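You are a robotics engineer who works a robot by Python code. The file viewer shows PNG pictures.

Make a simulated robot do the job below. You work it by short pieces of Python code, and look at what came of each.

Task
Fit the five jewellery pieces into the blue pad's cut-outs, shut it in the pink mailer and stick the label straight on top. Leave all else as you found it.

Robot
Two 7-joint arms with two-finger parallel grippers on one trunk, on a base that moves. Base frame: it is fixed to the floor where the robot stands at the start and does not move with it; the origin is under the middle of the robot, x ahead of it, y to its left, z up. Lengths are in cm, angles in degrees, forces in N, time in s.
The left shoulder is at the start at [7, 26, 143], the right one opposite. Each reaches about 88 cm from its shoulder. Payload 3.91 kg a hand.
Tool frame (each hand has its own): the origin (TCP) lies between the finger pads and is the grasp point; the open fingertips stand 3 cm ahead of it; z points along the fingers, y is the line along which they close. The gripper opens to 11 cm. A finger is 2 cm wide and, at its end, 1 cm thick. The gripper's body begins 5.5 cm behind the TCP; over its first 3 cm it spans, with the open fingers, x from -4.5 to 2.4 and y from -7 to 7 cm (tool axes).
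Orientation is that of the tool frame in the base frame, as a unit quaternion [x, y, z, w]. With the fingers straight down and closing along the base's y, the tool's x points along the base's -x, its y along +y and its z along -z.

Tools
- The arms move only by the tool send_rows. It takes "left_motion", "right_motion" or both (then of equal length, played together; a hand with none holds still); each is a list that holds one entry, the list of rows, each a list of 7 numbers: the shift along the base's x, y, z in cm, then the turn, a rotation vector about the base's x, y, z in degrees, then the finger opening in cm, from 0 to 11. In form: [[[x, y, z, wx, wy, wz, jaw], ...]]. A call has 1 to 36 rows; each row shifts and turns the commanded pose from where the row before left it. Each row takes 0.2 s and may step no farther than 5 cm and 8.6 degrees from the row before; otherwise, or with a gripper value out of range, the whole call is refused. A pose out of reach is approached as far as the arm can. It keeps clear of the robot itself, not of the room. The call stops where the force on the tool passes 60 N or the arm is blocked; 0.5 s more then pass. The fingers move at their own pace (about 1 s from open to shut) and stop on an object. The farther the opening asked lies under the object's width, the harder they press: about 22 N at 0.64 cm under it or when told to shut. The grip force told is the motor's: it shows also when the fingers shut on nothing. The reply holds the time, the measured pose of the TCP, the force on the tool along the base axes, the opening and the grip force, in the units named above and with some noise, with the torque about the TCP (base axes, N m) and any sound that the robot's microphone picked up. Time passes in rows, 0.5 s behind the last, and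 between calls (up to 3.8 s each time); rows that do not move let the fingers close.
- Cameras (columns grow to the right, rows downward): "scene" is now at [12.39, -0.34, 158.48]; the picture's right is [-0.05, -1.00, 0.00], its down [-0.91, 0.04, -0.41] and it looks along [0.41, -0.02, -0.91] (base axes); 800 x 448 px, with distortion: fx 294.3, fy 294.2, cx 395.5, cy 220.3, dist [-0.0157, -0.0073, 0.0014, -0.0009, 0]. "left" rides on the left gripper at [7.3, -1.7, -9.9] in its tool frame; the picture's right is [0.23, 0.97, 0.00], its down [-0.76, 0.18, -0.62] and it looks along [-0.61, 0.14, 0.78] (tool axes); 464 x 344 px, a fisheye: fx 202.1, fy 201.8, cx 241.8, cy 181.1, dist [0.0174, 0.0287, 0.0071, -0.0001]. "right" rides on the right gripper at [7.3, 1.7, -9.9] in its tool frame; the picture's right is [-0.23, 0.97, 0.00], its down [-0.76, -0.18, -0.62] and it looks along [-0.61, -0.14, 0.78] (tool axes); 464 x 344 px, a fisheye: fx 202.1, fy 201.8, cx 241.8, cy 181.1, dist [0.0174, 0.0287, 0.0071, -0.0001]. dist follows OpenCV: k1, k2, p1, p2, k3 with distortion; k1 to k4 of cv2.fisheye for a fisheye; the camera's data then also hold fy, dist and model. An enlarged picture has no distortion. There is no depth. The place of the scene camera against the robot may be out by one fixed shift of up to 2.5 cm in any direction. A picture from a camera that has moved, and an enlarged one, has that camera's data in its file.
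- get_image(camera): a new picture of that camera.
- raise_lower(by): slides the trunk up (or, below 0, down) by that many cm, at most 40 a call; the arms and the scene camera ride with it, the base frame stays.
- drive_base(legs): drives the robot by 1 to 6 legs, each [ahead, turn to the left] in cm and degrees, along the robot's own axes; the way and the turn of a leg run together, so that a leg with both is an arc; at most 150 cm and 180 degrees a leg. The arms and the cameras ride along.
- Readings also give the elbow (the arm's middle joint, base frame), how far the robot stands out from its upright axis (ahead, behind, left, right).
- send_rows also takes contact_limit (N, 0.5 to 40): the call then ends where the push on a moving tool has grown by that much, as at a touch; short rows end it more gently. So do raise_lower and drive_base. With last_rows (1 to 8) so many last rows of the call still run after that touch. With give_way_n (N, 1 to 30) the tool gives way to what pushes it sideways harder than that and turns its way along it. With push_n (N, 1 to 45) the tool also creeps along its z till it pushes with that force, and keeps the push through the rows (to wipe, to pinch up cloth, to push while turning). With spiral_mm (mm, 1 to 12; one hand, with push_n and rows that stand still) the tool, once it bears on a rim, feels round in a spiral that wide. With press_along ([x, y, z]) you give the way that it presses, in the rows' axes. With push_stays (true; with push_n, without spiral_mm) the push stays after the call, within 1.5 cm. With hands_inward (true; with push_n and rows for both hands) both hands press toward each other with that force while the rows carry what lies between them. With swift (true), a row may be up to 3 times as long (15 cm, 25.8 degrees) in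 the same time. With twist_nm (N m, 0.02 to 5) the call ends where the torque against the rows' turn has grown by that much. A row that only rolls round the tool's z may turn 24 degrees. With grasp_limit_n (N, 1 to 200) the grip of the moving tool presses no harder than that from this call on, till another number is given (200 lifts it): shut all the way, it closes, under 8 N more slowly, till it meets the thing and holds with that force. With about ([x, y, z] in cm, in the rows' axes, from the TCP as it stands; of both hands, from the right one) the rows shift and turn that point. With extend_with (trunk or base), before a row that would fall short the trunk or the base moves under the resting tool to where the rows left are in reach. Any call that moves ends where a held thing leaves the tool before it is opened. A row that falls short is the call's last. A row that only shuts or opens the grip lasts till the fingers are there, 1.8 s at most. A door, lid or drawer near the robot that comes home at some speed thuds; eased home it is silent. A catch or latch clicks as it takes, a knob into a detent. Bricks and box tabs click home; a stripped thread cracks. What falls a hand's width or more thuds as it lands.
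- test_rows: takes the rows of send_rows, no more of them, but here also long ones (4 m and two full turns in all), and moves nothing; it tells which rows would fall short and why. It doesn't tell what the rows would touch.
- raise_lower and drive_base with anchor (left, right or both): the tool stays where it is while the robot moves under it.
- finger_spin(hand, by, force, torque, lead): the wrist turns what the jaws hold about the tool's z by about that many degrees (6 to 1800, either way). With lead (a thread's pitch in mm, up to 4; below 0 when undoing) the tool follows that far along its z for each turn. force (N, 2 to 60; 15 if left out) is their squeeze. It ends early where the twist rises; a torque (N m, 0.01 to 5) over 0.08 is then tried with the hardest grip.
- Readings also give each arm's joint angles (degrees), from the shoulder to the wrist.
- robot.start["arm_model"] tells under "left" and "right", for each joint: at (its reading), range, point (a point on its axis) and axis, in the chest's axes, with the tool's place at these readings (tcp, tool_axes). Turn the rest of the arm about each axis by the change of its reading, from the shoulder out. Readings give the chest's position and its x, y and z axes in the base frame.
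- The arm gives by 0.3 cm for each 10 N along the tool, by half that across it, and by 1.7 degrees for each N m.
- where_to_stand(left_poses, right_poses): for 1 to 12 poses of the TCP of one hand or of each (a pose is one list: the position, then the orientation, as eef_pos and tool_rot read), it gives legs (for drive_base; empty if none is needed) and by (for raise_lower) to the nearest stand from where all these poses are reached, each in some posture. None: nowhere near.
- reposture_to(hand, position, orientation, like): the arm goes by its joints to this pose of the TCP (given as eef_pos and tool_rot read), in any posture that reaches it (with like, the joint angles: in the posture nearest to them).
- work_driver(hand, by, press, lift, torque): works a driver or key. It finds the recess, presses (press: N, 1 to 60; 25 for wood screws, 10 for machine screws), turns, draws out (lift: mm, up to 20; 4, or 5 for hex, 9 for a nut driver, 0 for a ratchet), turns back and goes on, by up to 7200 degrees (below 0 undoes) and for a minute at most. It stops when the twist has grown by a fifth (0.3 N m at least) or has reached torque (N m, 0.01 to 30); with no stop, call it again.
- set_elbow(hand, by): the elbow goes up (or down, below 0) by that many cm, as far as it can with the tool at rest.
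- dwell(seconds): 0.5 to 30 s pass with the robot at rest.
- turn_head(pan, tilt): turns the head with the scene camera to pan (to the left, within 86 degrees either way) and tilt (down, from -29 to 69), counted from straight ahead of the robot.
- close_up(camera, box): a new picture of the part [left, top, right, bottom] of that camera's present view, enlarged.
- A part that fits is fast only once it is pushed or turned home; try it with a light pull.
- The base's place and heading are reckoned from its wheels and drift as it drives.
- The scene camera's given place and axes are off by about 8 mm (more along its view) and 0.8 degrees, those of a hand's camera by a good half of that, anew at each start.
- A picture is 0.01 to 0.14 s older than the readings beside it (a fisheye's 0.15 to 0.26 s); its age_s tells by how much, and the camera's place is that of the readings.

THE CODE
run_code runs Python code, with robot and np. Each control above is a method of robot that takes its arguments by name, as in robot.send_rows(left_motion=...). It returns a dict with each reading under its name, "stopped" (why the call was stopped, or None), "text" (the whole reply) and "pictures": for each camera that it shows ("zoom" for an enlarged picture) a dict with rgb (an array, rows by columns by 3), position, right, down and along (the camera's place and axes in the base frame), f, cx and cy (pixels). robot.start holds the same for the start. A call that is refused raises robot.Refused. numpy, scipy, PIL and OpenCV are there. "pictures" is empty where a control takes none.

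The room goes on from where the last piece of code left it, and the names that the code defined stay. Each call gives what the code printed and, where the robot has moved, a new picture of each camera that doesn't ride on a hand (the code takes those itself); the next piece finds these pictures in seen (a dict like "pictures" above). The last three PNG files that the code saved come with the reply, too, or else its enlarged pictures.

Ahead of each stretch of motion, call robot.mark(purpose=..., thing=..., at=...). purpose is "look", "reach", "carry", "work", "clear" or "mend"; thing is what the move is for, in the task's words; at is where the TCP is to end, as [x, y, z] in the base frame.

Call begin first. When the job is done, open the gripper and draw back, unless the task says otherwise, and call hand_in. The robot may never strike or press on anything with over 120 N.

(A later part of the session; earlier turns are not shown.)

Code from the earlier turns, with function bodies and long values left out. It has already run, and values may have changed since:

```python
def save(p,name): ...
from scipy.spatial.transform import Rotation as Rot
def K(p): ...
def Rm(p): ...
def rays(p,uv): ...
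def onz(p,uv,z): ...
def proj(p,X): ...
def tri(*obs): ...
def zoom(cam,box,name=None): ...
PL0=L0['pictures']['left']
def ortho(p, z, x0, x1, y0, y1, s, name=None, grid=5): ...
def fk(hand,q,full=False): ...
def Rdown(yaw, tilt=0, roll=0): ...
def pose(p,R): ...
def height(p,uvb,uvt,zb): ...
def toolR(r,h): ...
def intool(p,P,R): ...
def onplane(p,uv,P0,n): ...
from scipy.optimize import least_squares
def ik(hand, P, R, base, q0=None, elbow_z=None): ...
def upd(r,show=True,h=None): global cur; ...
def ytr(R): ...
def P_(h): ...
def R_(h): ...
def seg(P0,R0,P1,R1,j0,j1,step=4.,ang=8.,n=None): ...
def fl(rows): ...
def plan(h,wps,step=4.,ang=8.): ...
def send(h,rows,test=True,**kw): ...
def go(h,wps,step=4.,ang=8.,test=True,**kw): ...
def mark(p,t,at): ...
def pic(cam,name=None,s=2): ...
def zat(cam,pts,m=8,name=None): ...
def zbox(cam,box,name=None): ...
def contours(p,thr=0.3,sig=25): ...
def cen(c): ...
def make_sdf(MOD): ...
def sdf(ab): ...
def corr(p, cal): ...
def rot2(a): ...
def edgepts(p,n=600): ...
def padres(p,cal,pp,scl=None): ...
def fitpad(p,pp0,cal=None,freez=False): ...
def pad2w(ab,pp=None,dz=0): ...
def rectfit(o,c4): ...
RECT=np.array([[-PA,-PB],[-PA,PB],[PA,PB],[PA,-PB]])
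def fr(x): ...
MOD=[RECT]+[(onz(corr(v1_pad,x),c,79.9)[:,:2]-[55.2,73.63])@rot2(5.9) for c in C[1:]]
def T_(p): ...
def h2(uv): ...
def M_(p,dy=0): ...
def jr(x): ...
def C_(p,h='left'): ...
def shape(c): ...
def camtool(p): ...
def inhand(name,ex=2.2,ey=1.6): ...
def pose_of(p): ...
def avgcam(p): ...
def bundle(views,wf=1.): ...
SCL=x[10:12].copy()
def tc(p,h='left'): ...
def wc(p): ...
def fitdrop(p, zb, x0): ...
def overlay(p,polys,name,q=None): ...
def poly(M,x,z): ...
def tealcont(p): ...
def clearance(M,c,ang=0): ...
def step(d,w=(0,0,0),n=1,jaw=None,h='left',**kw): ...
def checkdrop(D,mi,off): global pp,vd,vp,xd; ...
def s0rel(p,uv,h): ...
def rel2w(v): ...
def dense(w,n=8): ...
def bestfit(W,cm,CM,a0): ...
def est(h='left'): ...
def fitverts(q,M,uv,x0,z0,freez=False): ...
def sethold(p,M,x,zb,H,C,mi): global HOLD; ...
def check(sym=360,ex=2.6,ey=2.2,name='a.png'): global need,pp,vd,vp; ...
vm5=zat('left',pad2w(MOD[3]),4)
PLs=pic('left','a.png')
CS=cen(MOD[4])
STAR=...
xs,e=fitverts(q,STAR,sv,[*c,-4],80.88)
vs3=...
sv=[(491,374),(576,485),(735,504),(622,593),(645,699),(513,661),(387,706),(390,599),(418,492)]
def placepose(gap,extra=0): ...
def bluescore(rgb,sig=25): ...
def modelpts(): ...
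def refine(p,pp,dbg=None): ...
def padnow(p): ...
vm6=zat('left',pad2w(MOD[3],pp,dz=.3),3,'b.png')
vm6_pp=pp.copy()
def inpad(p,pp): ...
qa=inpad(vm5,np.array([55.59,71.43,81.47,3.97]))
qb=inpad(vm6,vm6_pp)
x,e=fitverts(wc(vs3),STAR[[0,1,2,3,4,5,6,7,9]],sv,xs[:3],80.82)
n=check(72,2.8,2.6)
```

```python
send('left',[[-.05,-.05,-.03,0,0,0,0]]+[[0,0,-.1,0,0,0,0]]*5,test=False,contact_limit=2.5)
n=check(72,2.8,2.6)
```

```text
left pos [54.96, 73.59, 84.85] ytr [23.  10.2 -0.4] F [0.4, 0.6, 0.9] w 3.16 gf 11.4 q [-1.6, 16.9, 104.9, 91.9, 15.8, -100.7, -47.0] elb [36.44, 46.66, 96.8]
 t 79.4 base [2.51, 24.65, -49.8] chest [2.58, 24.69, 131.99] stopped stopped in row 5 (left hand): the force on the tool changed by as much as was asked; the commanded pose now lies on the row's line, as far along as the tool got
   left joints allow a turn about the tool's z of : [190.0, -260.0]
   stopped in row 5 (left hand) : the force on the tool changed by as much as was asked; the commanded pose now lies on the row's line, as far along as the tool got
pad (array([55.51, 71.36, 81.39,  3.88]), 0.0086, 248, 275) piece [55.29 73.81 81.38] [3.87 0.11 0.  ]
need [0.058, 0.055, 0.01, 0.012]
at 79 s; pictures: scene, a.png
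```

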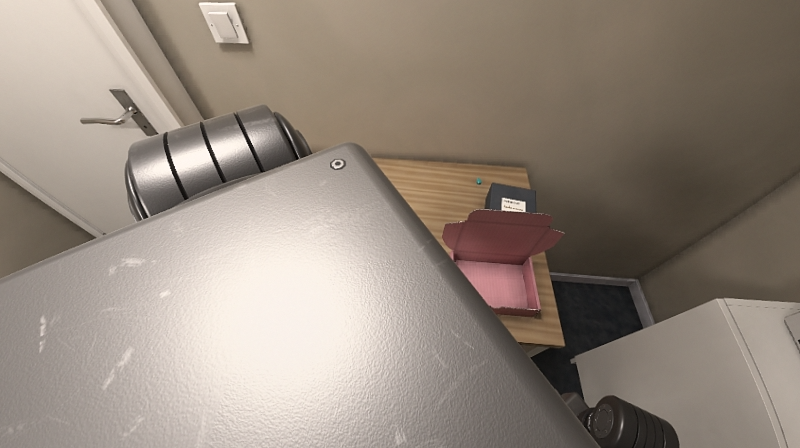

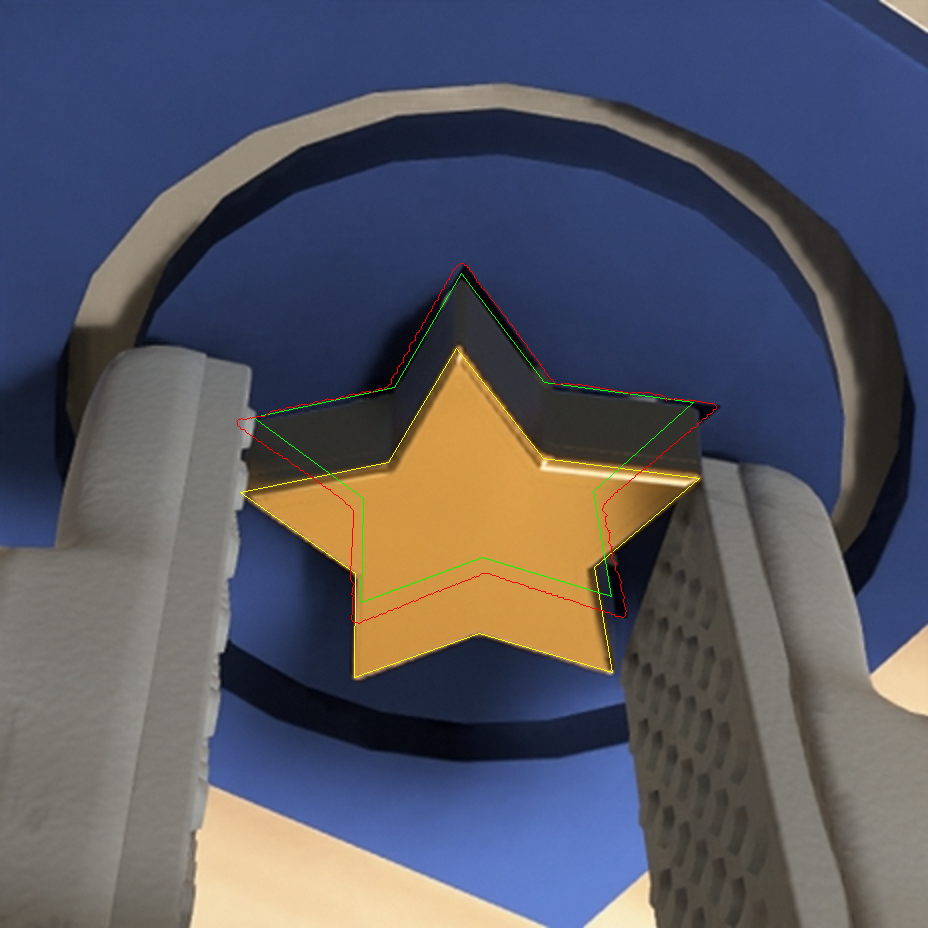

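```python
send('left',[[0,0,.2,0,0,0,0],[.052,.048,0,0,0,0,0]]+[[0,0,-.1,0,0,0,0]]*5,test=False,contact_limit=2.5)
n=check(72,2.8,2.6)
```

```text
left pos [55.08, 73.65, 84.65] ytr [23.  10.2 -0.4] F [-0.3, -0.7, -1.1] w 3.16 gf 10.9 q [-1.4, 17.0, 105.1, 91.4, 15.7, -100.1, -47.2] elb [36.36, 46.55, 97.11]
 t 81.1 base [2.51, 24.65, -49.8] chest [2.59, 24.7, 131.99] stopped None
   left joints allow a turn about the tool's z of : [190.0, -260.0]
pad (array([55.53, 71.34, 81.34,  3.97]), 0.0094, 251, 278) piece [55.36 73.91 81.1 ] [3.94 0.07 0.01]
need [0.007, -0.065, 0.239, 0.035]
at 81 s; pictures: scene, a.png
```

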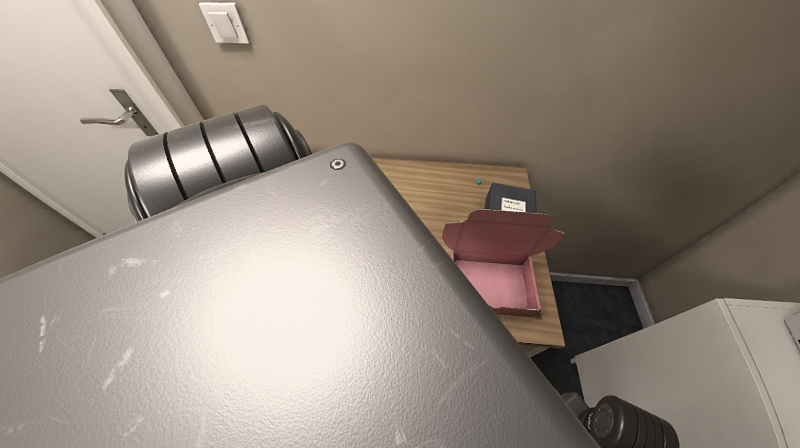

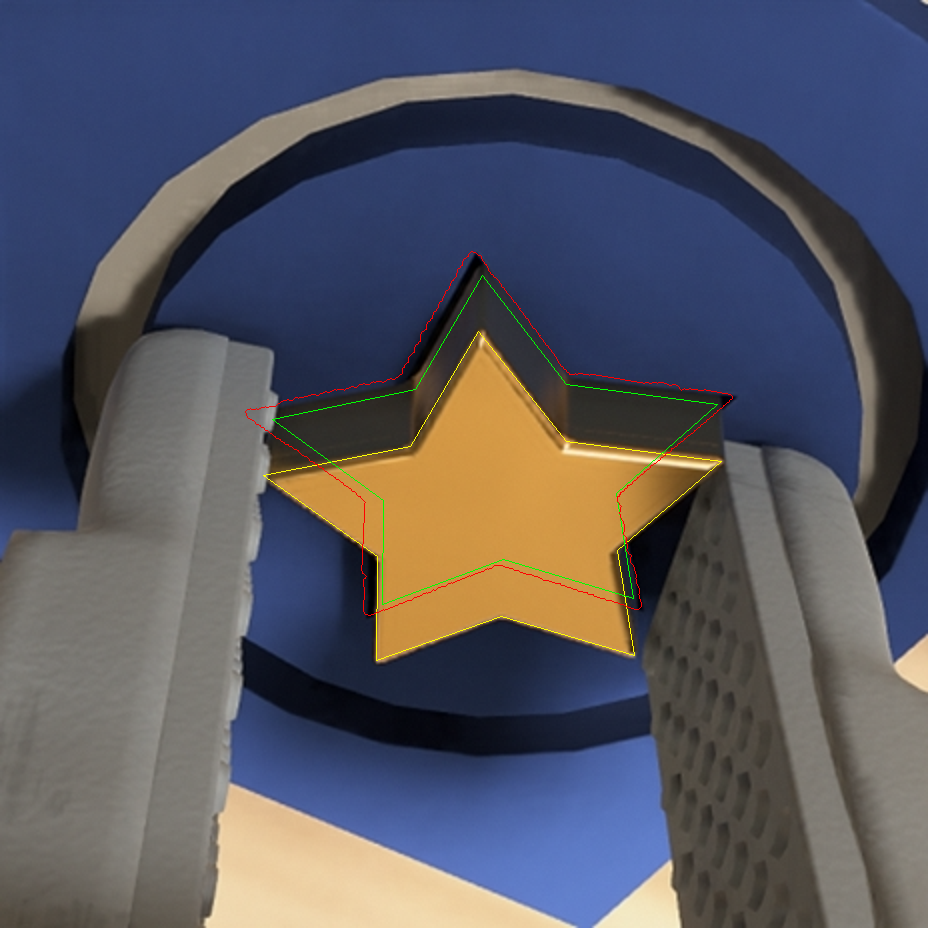

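```python
mark('clear','jewellery piece (star)',P_('left')+[0,0,2])
send('left',[[0,0,0,0,0,0,4.],[0,0,.5,0,0,0,4.],[.5,0,1.5,0,0,0,4.]],test=False)
SKIP=[3,4,6]
vp=zat('left',pad2w(RECT),4);PAD=padnow(vp)[0];print(PAD)
vs5=zat('left',pad2w(MOD[4]),8);vs5_pp=PAD.copy()
overlay(vs5,[(poly(STAR,[*pad2w(CS)[0,:2],PAD[3]],PAD[2]+.25),'yellow')],'a.png')
print('ring',onz(C_(PLs),h2([(690,385),(787,345),(740,332),(735,399)]),81.5).mean(0))
Rr=Rdown(6,15)
for c in ([78,73.2,84],[78,73.2,80.9]): print(robot.test_rows(left_motion=fl(plan('left',[(np.array(c)-Rr.apply([0,0,3]),Rr,8)])))['text'])
```

```text
left pos [55.63, 73.67, 86.47] ytr [23.1 10.1 -0.3] F [0.5, 0.5, 0.3] w 4.04 gf 0.2 q [-2.4, 17.9, 103.7, 93.4, 15.9, -103.3, -45.6] elb [36.88, 47.32, 97.23]
 t 82.6 base [2.51, 24.65, -49.8] chest [2.59, 24.7, 131.99] stopped None
   left joints allow a turn about the tool's z of : [180.0, -10.0]
[55.68 71.52 81.38  3.96]
ring [78.54 72.61 81.5 ]
every row is in reach
every row is in reach
at 83 s; pictures: scene, a.png
```

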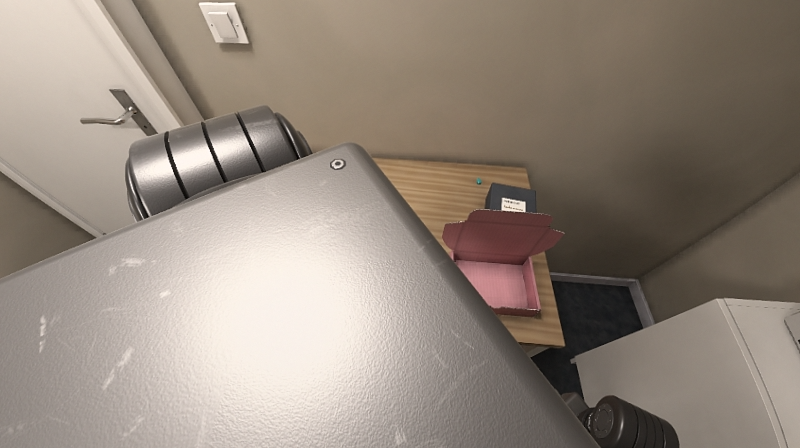

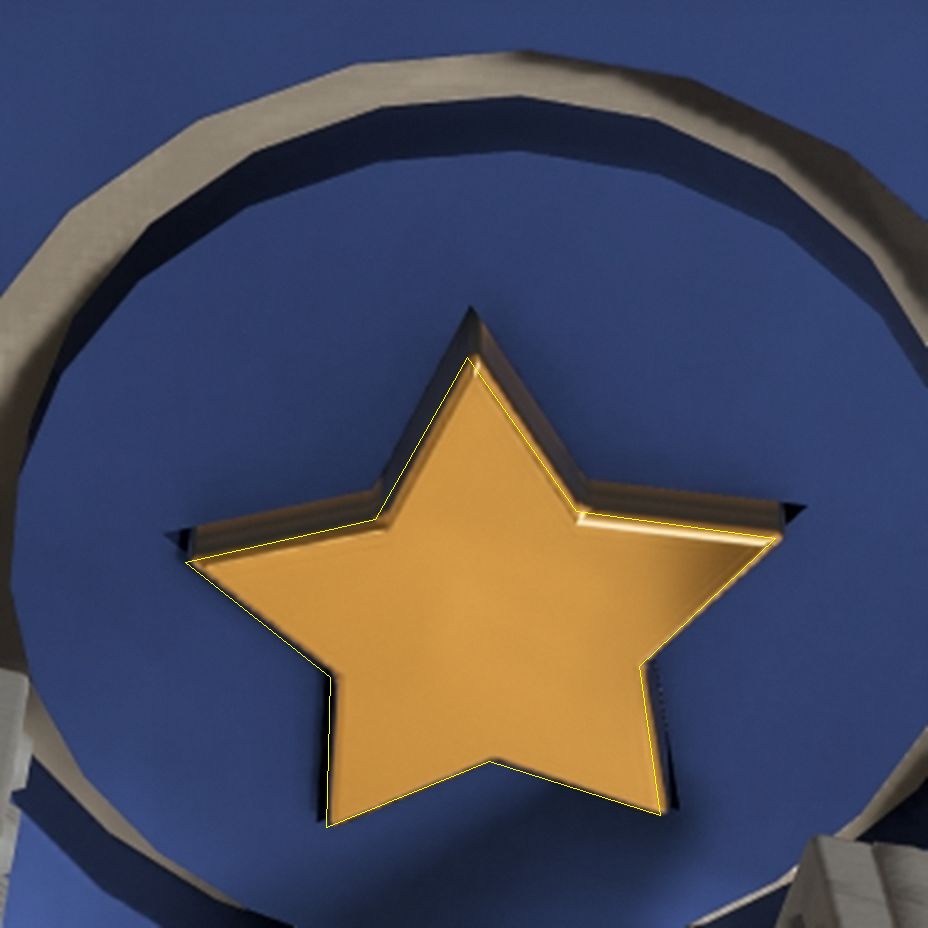

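```python
mark('reach','jewellery piece (bangle)',[77.4,73,83.8])
go('left',[(np.array([78.1,73.1,84])-Rr.apply([0,0,3]),Rr,8)],step=3)
vr1=zat('left',[[74.5,69.5,81],[82,69.5,81.5],[74.5,77,81],[82,77,81.5]],0,'a.png')
```

```text
left pos [77.2, 72.98, 86.9] ytr [ 6.1 14.7 -0.1] F [-0.7, -0.6, -0.4] w 8.04 gf 0.0 q [8.3, 41.0, 92.4, 54.5, 8.8, -83.3, -45.8] elb [49.97, 50.98, 105.79]
 t 84.7 base [2.51, 24.65, -49.8] chest [2.63, 24.71, 131.99] stopped None
   left joints allow a turn about the tool's z of : [290.0, -310.0]
at 85 s; pictures: scene, a.png
```

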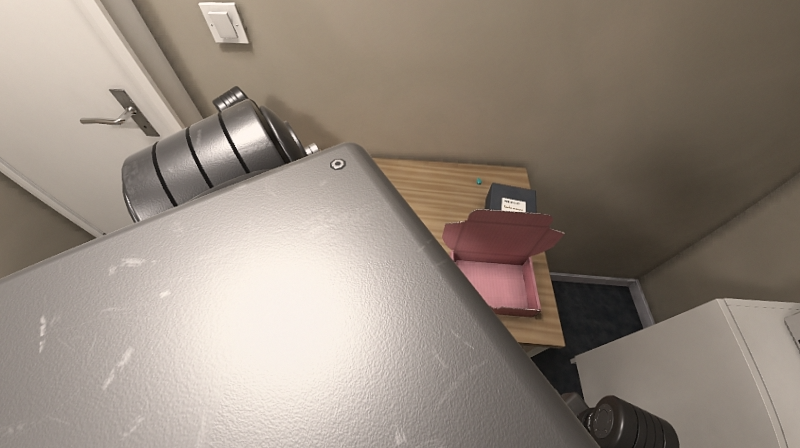

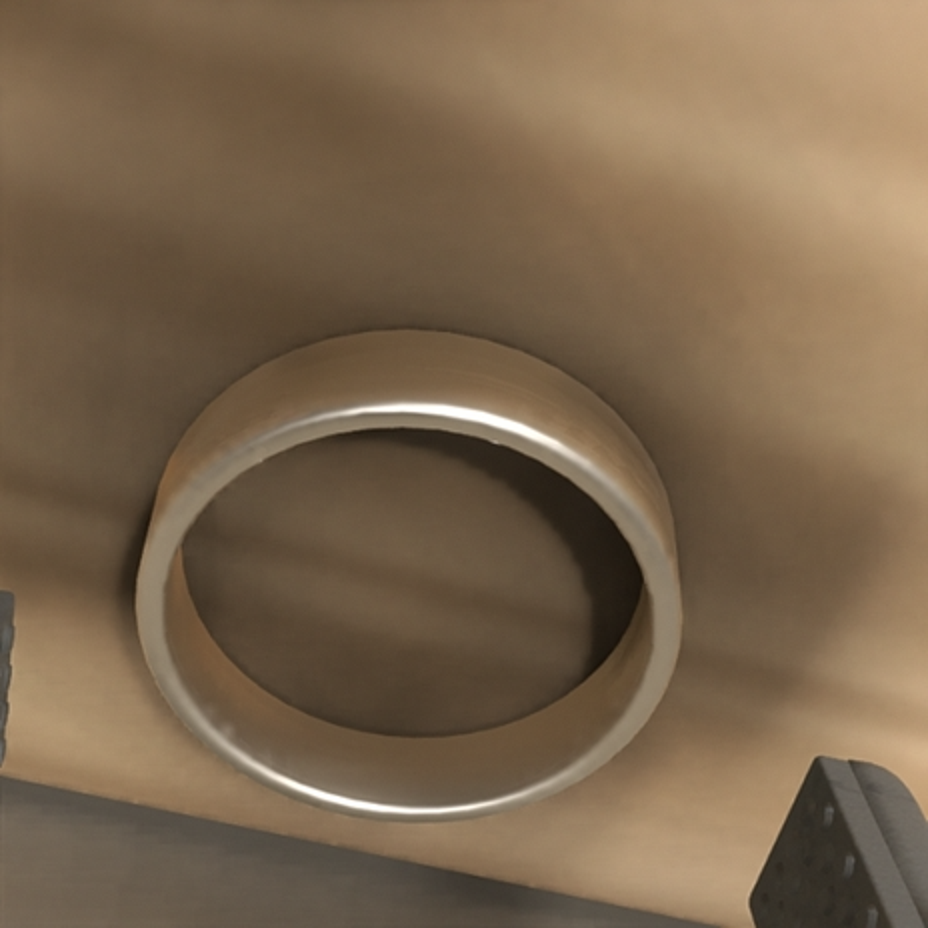

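```python
def fitring(q,ob,ot,it,ib,x0,zb,dims=None):
    def f(x):
        ro,ri,H=x[2:5] if dims is None else dims;z=zb if dims is None else x[2];out=[]
        for uv,r,zz in ((ob,ro,z+.08),(ot,ro,z+H-.08),(it,ri,z+H-.08),(ib,ri,z+.08)):
            if len(uv): out.append(np.linalg.norm(onz(q,h2(uv),zz)[:,:2]-x[:2],axis=1)-r)
        return np.concatenate(out)
    s=least_squares(f,[*x0,3.2,2.9,1.5] if dims is None else [*x0,zb]);return s.x,s.fun.std()
xr,e=fitring(wc(vr1),[(205,408),(290,352),(400,329),(500,345),(590,390),(650,456)],[(136,610),(160,692),(230,765),(320,810),(420,823),(520,806),(610,757),(665,688),(682,610)],[(200,512),(262,462),(400,428),(497,443),(580,487),(630,547)],[(200,616),(260,688),(340,726),(420,738),(520,720),(590,676)],[78,73],80);print(xr,e)
CR=(cen(MOD[1])+cen(MOD[2]))/2
for k in (1,2): rr=np.linalg.norm((MOD[k]-CR)*SCL,axis=1);print(rr.min(),rr.max())
Pe,Re=pose_of(vr1)
go('left',[(np.r_[xr[:2],80.9]-Rr.apply([0,0,3])+P_('left')-Pe,Rr,7.6,1.2)])
vr2=inhand('a.png',4.2,4.2)
```

```text
[78.82 73.16  3.21  2.87  1.43] 0.013324807186762338
3.2452731733987363 3.324434398895141
2.733286037371876 2.7823770159279726
left pos [77.98, 72.99, 83.78] ytr [ 5.9 15.1 -0.1] F [0.2, 0.1, 0.3] w 7.66 gf 0.0 q [8.6, 42.7, 93.8, 45.5, 7.4, -75.6, -45.6] elb [50.61, 51.33, 106.48]
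 t 85.7 base [2.51, 24.65, -49.8] chest [2.62, 24.72, 131.99] stopped None
   left joints allow a turn about the tool's z of : [310.0, -290.0]
at 86 s; pictures: scene, a.png
```

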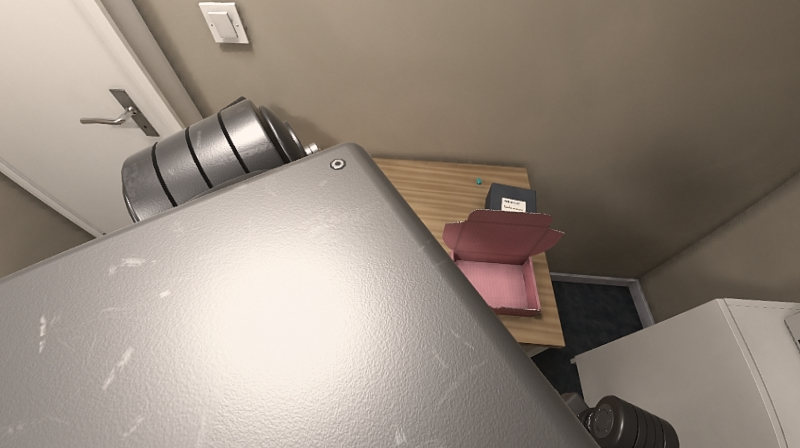

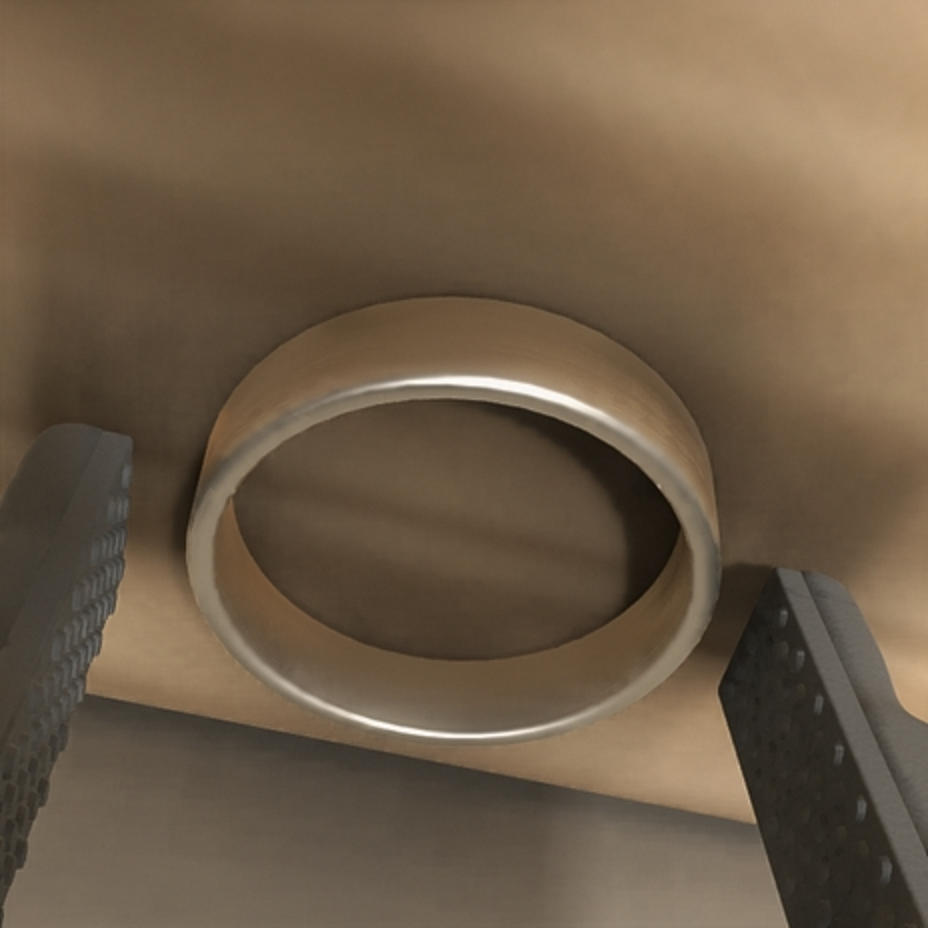

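```python
x2,e=fitring(wc(vr2),[(235,390),(330,320),(450,296),(560,315),(640,360),(698,430)],[(186,555),(210,628),(280,695),(370,734),(460,745),(560,733),(650,692),(705,635),(721,570)],[(240,483),(310,427),(440,398),(560,420),(660,487)],[(255,560),(320,622),(400,655),(470,660),(560,645),(640,598)],[78,73],80);print(x2,e)
Pe,Re=pose_of(vr2);d=x2[:2]-(Pe+Re.apply([0,0,3]))[:2];print(d)
if np.linalg.norm(d)<.4:
    send('left',[[*d,0,0,0,0,7.],[0,0,0,0,0,0,0]],test=False,grasp_limit_n=12)
    vr3=inhand('a.png',3.8,3.4)
```

```text
[78.73 73.2   3.19  2.86  1.44] 0.012340137433418373
[-0.08  0.06]
left pos [78.08, 73.1, 83.94] ytr [ 6.1 15.2  0.2] F [-1.0, 0.1, 0.1] w 6.3 gf 10.6 q [8.5, 42.8, 93.7, 45.4, 7.5, -75.4, -45.6] elb [50.98, 51.7, 106.97]
 t 86.9 base [2.51, 24.65, -49.8] chest [2.58, 24.69, 131.99] stopped None
   left joints allow a turn about the tool's z of : [310.0, -290.0]
at 87 s; pictures: scene, a.png
```

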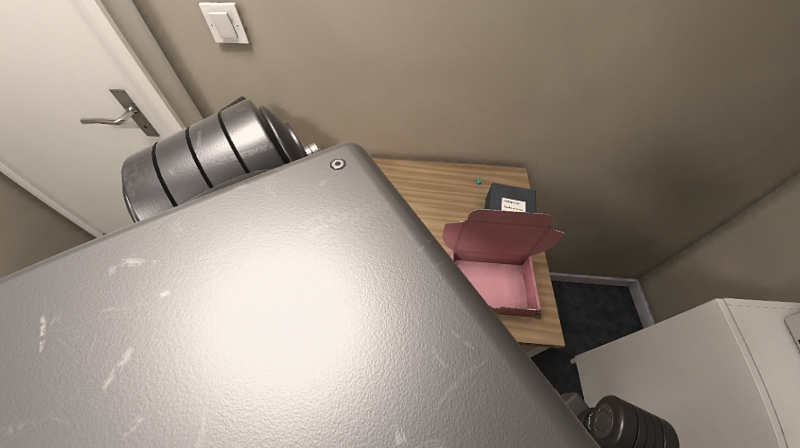

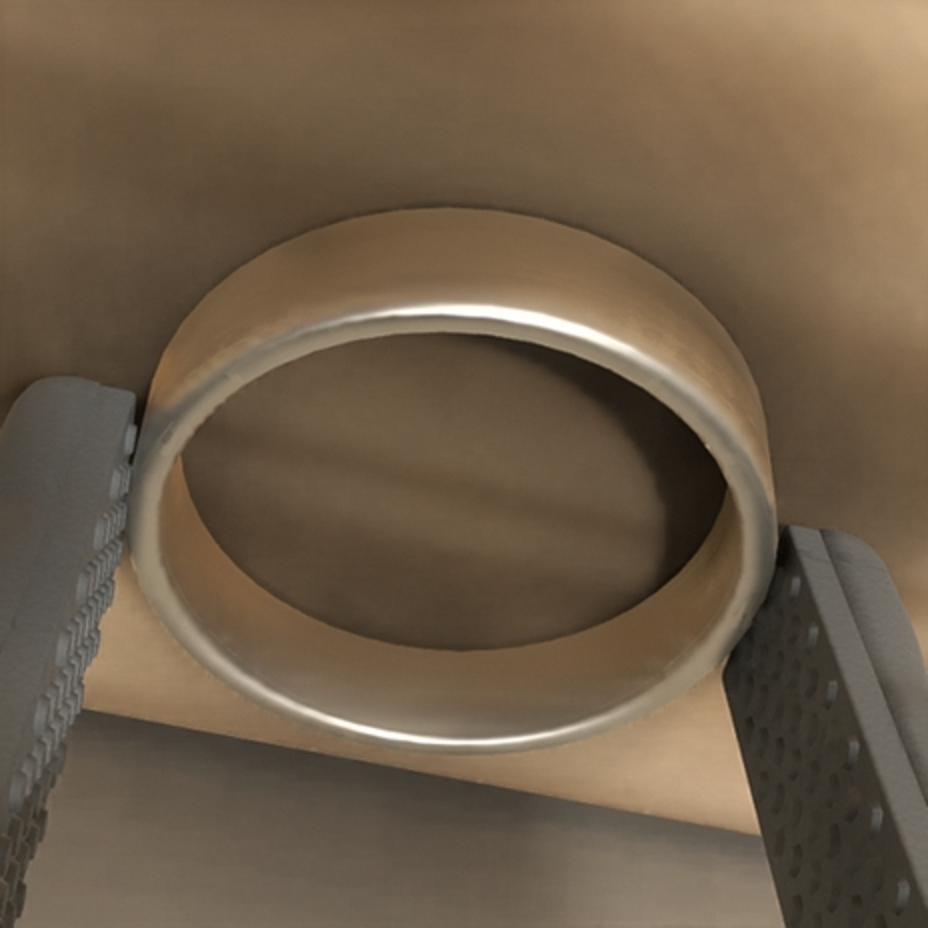

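```python
pts=([(190,313),(270,250),(360,216),(450,207),(560,225),(650,268),(730,340)],[(140,590),(190,660),(270,716),(370,748),(470,755),(570,742),(660,707),(730,655)],[(200,425),(280,365),(360,340),(450,332),(560,352),(650,396),(708,447)],[(215,540),(280,600),(370,639),(470,651),(570,634),(650,596)])
x2,e=fitring(wc(vr3),*pts,[78,73],80);print(x2,e)
x3,e=fitring(wc(vr3),*pts,[78,73],80,dims=(3.19,2.86,1.44));print(x3,e)
th=np.linspace(0,2*np.pi,49);RING=np.vstack([np.c_[np.cos(th),np.sin(th)]*3.19,np.c_[np.cos(th),np.sin(th)]*2.86])
sethold(vr3,RING,[*x3[:2],PAD[3]],x3[2],1.36,CR,[1,2])
Pt,Rt=placepose(1.4);print(Pt,ytr(Rt))
mark('carry','jewellery piece (bangle)',placepose(-.55)[0])
go('left',[(P_('left')+[-.1,0,1.6],None,None,.8),(Pt+[1.5,0,.6],Rt),(Pt,None,None,.8)])
n=check(360,4.2,3.6)
```

```text
[78.83 73.2   3.18  2.88  1.5 ] 0.01833798104071267
[78.8  73.19 80.07] 0.021681947496025696
[54.8  73.95 86.59] [ 6.  15.2  0.2]
left pos [54.66, 74.07, 86.41] ytr [ 6.  15.2  0.1] F [0.4, -0.6, -0.2] w 6.28 gf 10.9 q [4.4, 19.5, 116.9, 94.6, 2.3, -102.5, -63.2] elb [39.52, 45.35, 97.29]
 t 89.7 base [2.51, 24.65, -49.8] chest [2.56, 24.7, 131.99] stopped None
   left joints allow a turn about the tool's z of : [150.0, -40.0]
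pad (array([55.31, 71.51, 81.38,  3.93]), 0.0087, 212, 241) piece [55.37 74.09 82.66] [ 3.94  0.04 -0.06]
need [-0.218, -0.073, -1.286, -0.002]
at 90 s; pictures: scene, a.png
```

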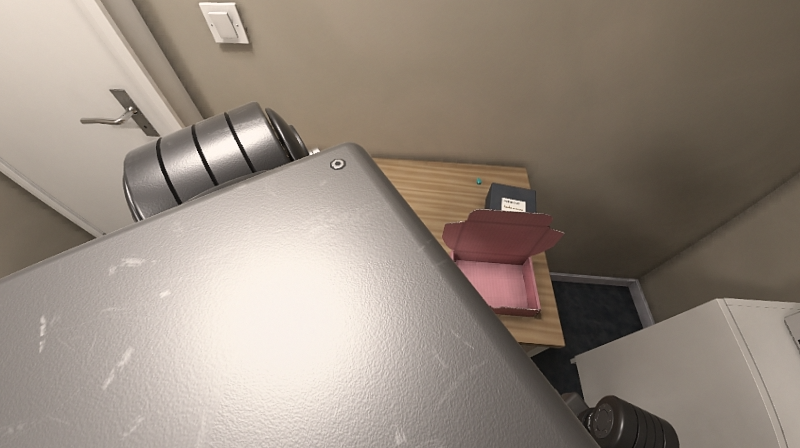

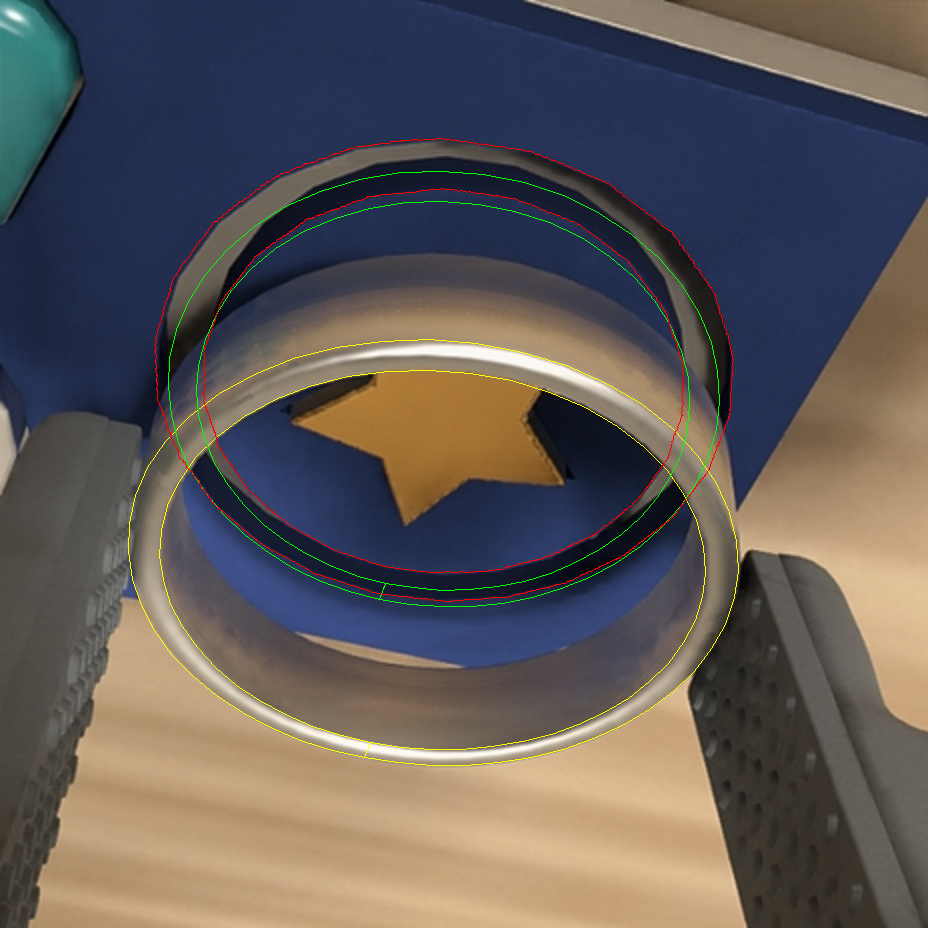

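```python
x3,e=fitring(wc(vr3),*pts,[78,73],80,dims=(3.19*1.006,2.86*1.006,1.45));print(x3,e)
sethold(vr3,RING,[*x3[:2],PAD[3]],x3[2],1.37,CR,[1,2])
n=check(360,4.2,3.6)
send('left',[[n[0],n[1],-.1,0,0,0,0]]+[[0,0,(n[2]+.1+.25)/3,0,0,0,0]]*3+[[0]*7],test=False)
n=check(360,4.2,3.6)
```

```text
[78.86 73.21 80.  ] 0.021398248226238526
pad (array([55.31, 71.51, 81.37,  3.93]), 0.0085, 213, 245) piece [55.44 74.11 82.59] [ 3.94  0.04 -0.06]
need [-0.283, -0.092, -1.214, -0.006]
left pos [54.5, 73.8, 85.5] ytr [ 6.1 15.2  0.2] F [-0.6, 0.4, -0.6] w 6.28 gf 10.5 q [4.6, 18.9, 117.4, 93.7, 2.2, -101.1, -63.7] elb [39.44, 44.84, 97.02]
 t 91.0 base [2.51, 24.65, -49.8] chest [2.6, 24.72, 131.99] stopped None
   left joints allow a turn about the tool's z of : [160.0, -280.0]
pad (array([55.56, 71.46, 81.33,  3.92]), 0.0067, 177, 189) piece [55.22 73.99 81.59] [4.01 0.02 0.05]
need [0.174, -0.027, -0.261, -0.094]
at 91 s; pictures: scene, a.png
```

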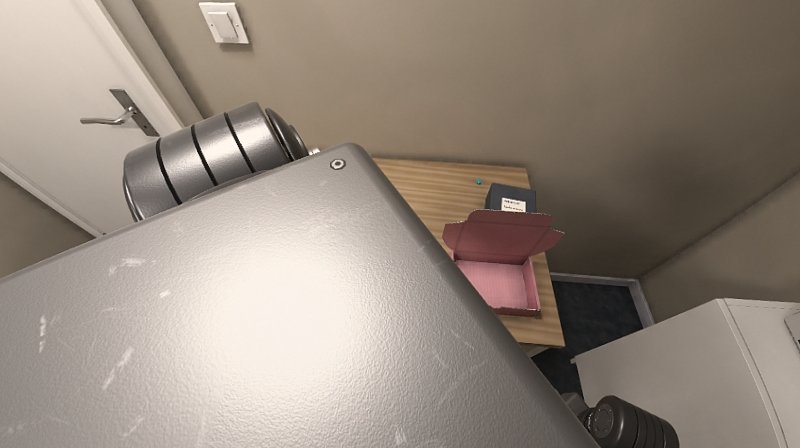

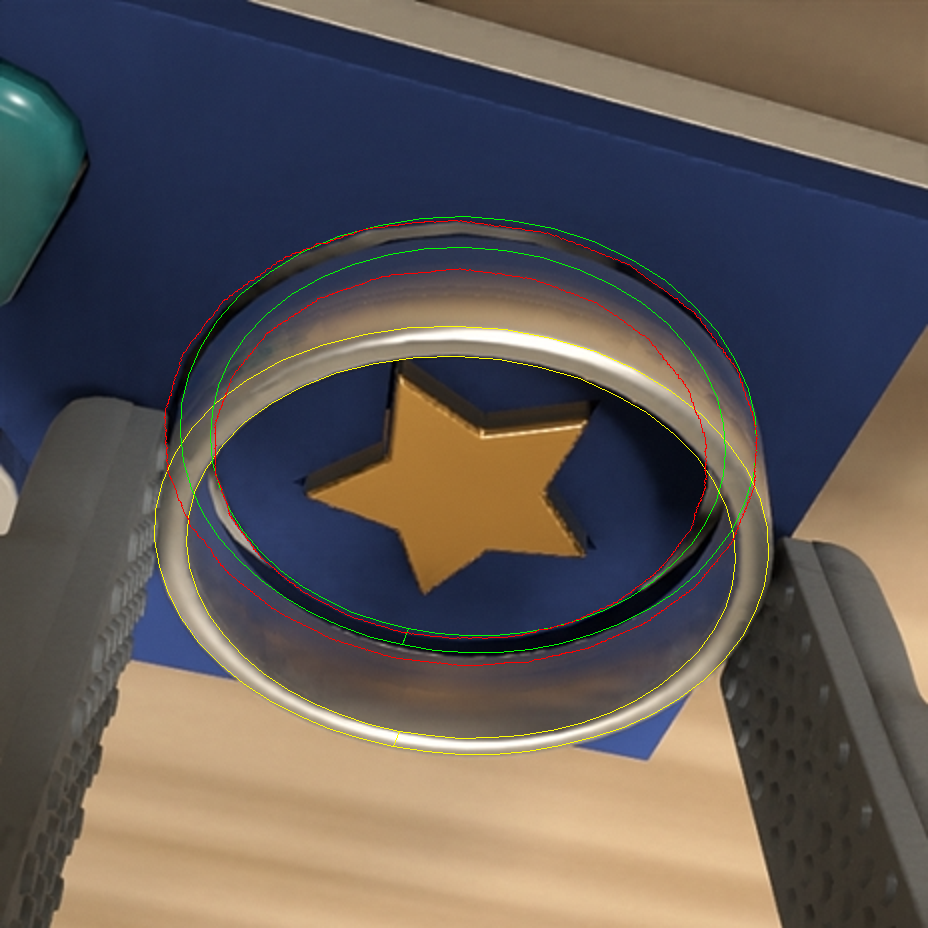

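```python
send('left',[[.15,-.03,-.04,0,0,0,0],[0,0,-.1,0,0,0,0],[0]*7],test=False)
n=check(360,4.2,3.6)
```

```text
left pos [54.59, 73.79, 85.38] ytr [ 6.1 15.2  0.2] F [-0.4, -0.5, -0.8] w 6.28 gf 10.9 q [4.7, 18.9, 117.3, 93.6, 2.2, -100.9, -63.6] elb [39.13, 44.85, 97.32]
 t 91.7 base [2.51, 24.65, -49.8] chest [2.6, 24.71, 131.99] stopped None
   left joints allow a turn about the tool's z of : [160.0, -280.0]
pad (array([55.59, 71.48, 81.37,  3.9 ]), 0.0066, 178, 189) piece [55.4  73.93 81.53] [4.01 0.01 0.04]
need [0.027, 0.054, -0.166, -0.111]
at 92 s; pictures: scene, a.png
```

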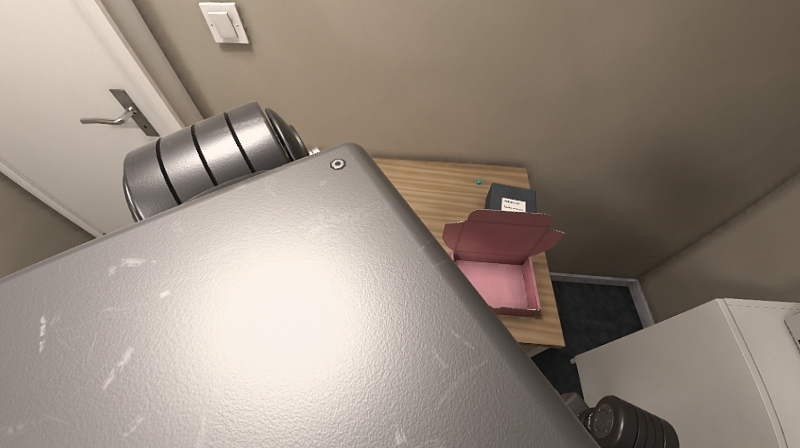

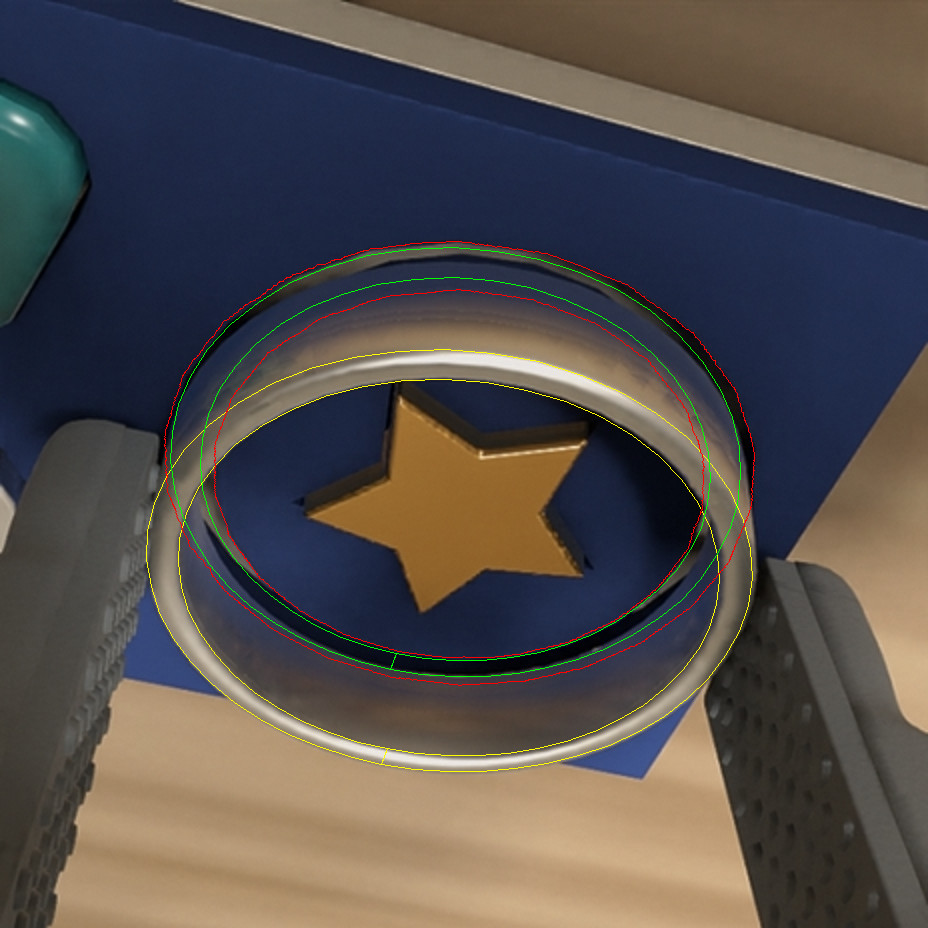

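```python
send('left',[[.01,.03,-.05,0,0,0,0]]+[[0,0,-.1,0,0,0,0]]*7,test=False,contact_limit=2.5)
n=check(360,4.2,3.6)
```

```text
left pos [54.63, 73.75, 84.63] ytr [ 6.1 15.2  0.2] F [-0.7, -0.7, 1.5] w 6.28 gf 10.3 q [4.8, 18.7, 117.5, 92.5, 2.1, -99.6, -63.8] elb [39.08, 44.48, 96.92]
 t 93.6 base [2.51, 24.65, -49.8] chest [2.59, 24.7, 131.99] stopped None
   left joints allow a turn about the tool's z of : [160.0, -290.0]
pad (array([55.5 , 71.37, 81.42,  4.05]), 0.0076, 190, 205) piece [55.35 73.84 80.78] [4.02 0.03 0.02]
need [-0.011, 0.033, 0.633, 0.031]
at 94 s; pictures: scene, a.png
```

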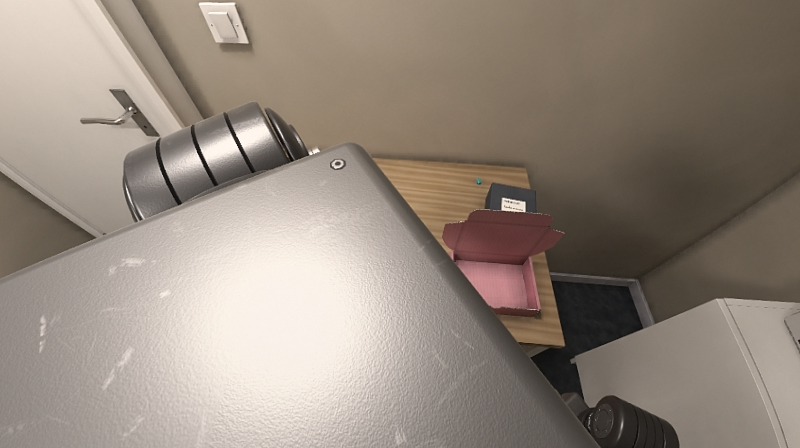

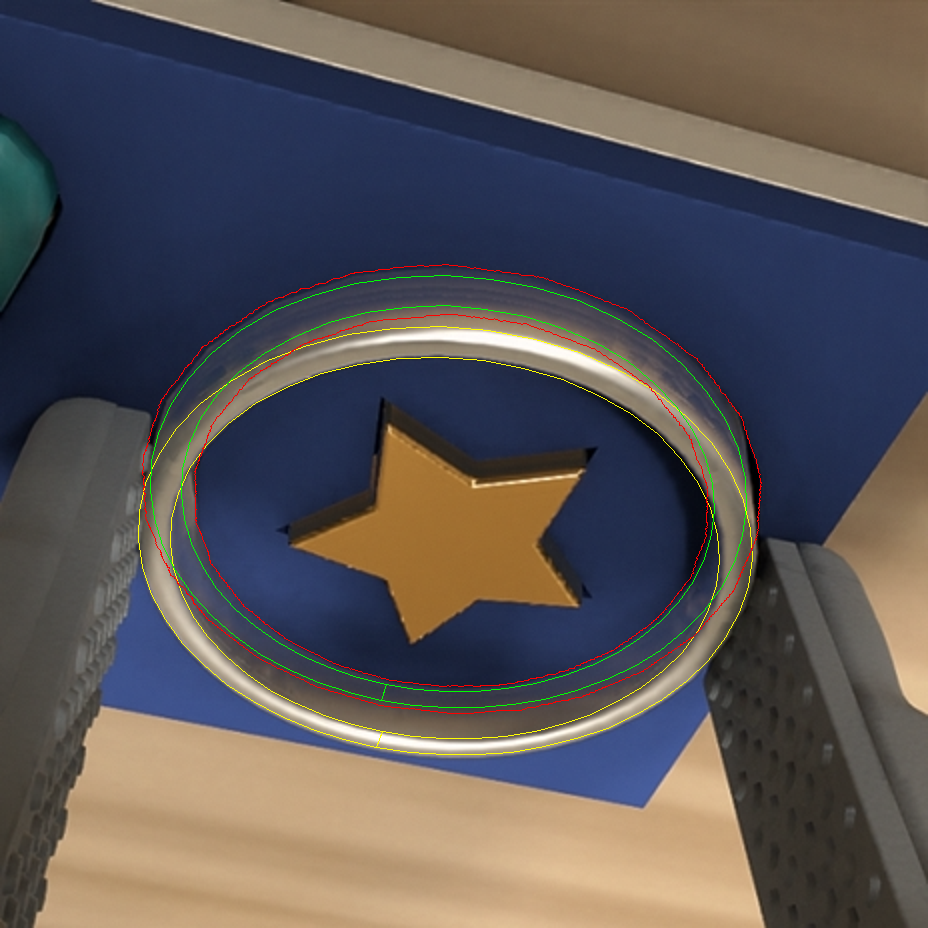

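```python
mark('clear','jewellery piece (bangle)',P_('left')+[0,0,2])
send('left',[[0,0,0,0,0,0,6.9],[0,0,.6,0,0,0,6.9],[0,0,1.4,0,0,0,6.9]],test=False)
SKIP=[1,2,3,4,6]
vp=zat('left',pad2w(RECT),4,'a.png');print(refine(vp,np.array([55.52,71.42,81.4,4.])))
print('disp',height(C_(PL0),h2((208,372)),h2((170,420)),80),height(C_(PL0),h2((195,266)),h2((138,315)),80))
print(robot.test_rows(left_motion=fl(plan('left',[([68,55,88],Rdown(8,5),3.2),([79,22,88],Rdown(12)),([80.5,7.2,87],Rdown(13)),([80.5,7.2,83.3],)],step=10)))['text'])
for sw in (0,30,-30):
    q,e,el=ik('left',[80.5,7.2,83.3],Rdown(13),(2.55,24.7,-49.8,132),q0=[45,20,15+sw,30,0,-80,30]);print(q.round(0),e,el)
```

```text
left pos [54.53, 73.85, 86.6] ytr [ 5.5 15.2  0.3] F [0.2, 0.0, 0.3] w 6.9 gf 0.1 q [4.5, 19.3, 116.9, 95.2, 2.1, -102.9, -63.6] elb [39.29, 44.95, 97.21]
 t 94.9 base [2.51, 24.65, -49.8] chest [2.59, 24.7, 131.99] stopped None
   left joints allow a turn about the tool's z of : [150.0, -40.0]
(array([55.61, 71.48, 81.46,  4.04]), 0.0059, 178, 182)
disp (array([76.34,  6.56, 80.  ]), np.float64(6.640000000000001), np.float64(1.760711851806568)) (array([64.98,  7.68, 80.  ]), np.float64(7.22), np.float64(0.2257415210222294))
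left hand would fall short: row 3, 4, 5, 6, 7, 8, 9, 10 (row 3: the arm would meet the robot's body; short by 6.8 cm and 3.0 degrees; another posture of the arm reaches the last pose; with extend_with the robot looks for a place from which the rows are in reach)
[ 47.  15.  15.  33.   5. -82.  36.] 0.00014331848261785695 [ 53.71  21.15 109.69]
[ 48.  15.  15.  33.   6. -82.  35.] 0.0003708693698349458 [ 53.69  21.07 109.71]
[ 47.  15.  15.  33.   5. -82.  37.] 0.00035094874690982816 [ 53.74  21.22 109.67]
at 95 s; pictures: scene, a.png
```

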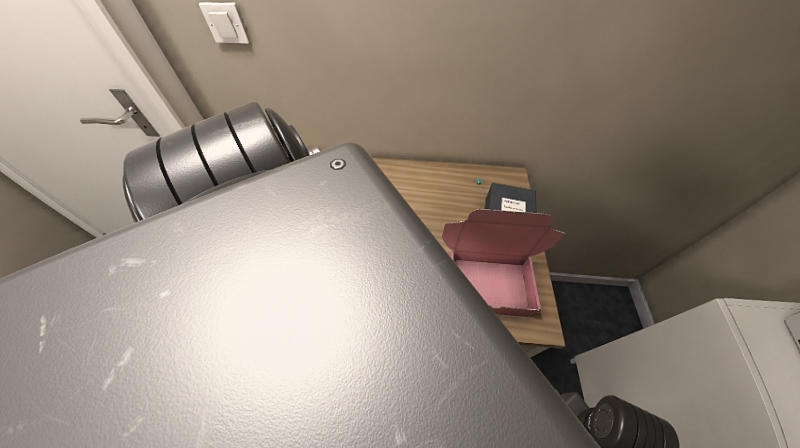

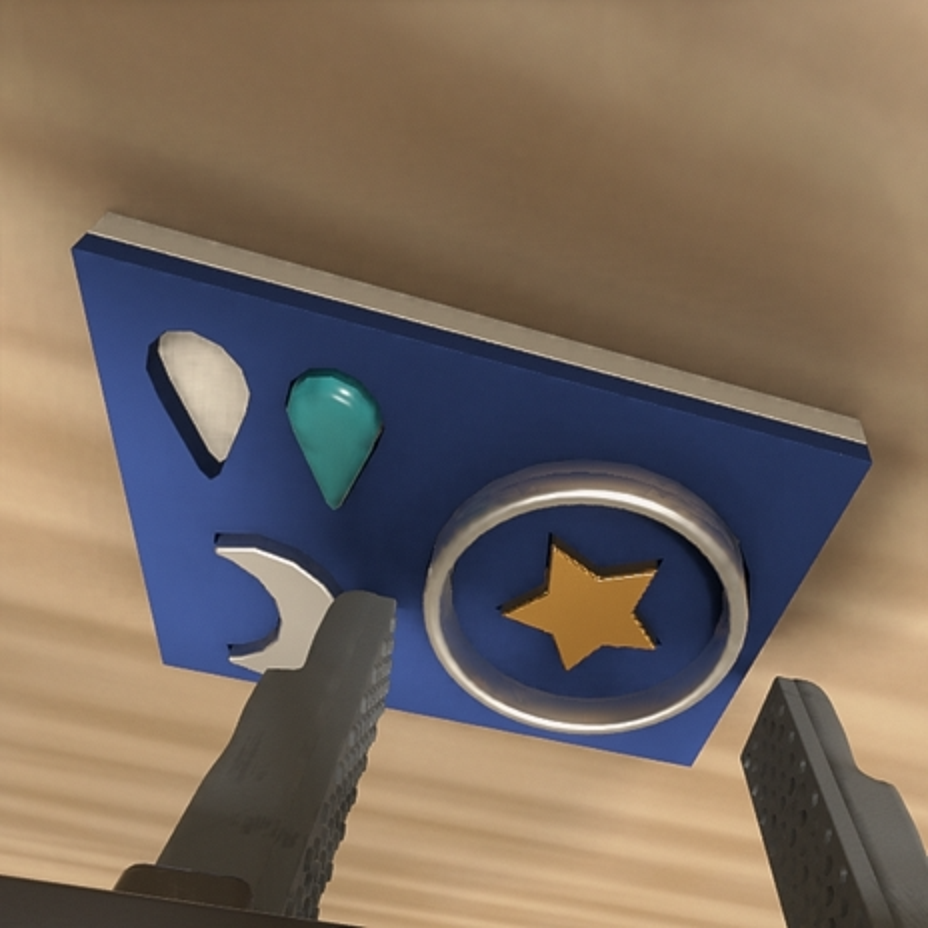

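```python
PAD=np.array([55.58,71.45,81.4,4.04])
mark('reach','jewellery piece (far drop)',[80.5,7.2,83.3])
wp=[([70,60,86.5],Rdown(10,12),3.2),([78,38,86.5],Rdown(13,7)),([80,19,86.5],Rdown(13))]
print(robot.test_rows(left_motion=fl(plan('left',wp+[([80.5,7.2,86.3],),([80.5,7.2,83.3],)])))['text'])
go('left',wp,step=4.5)
PLb=pic('left','a.png')
sb=zbox('scene',[400,130,580,330],'b.png')
```

```text
every row is in reach
left pos [79.92, 19.07, 86.39] ytr [13.6 -0.  -0.1] F [0.2, 0.0, -0.3] w 3.17 gf 0.1 q [32.0, 18.3, 21.7, 63.1, 18.5, -99.8, 17.0] elb [50.48, 27.94, 103.46]
 t 98.7 base [2.51, 24.65, -49.8] chest [2.58, 24.75, 131.99] stopped None
   left joints allow a turn about the tool's z of : [290.0, -290.0]
at 99 s; pictures: scene, a.png, b.png
```

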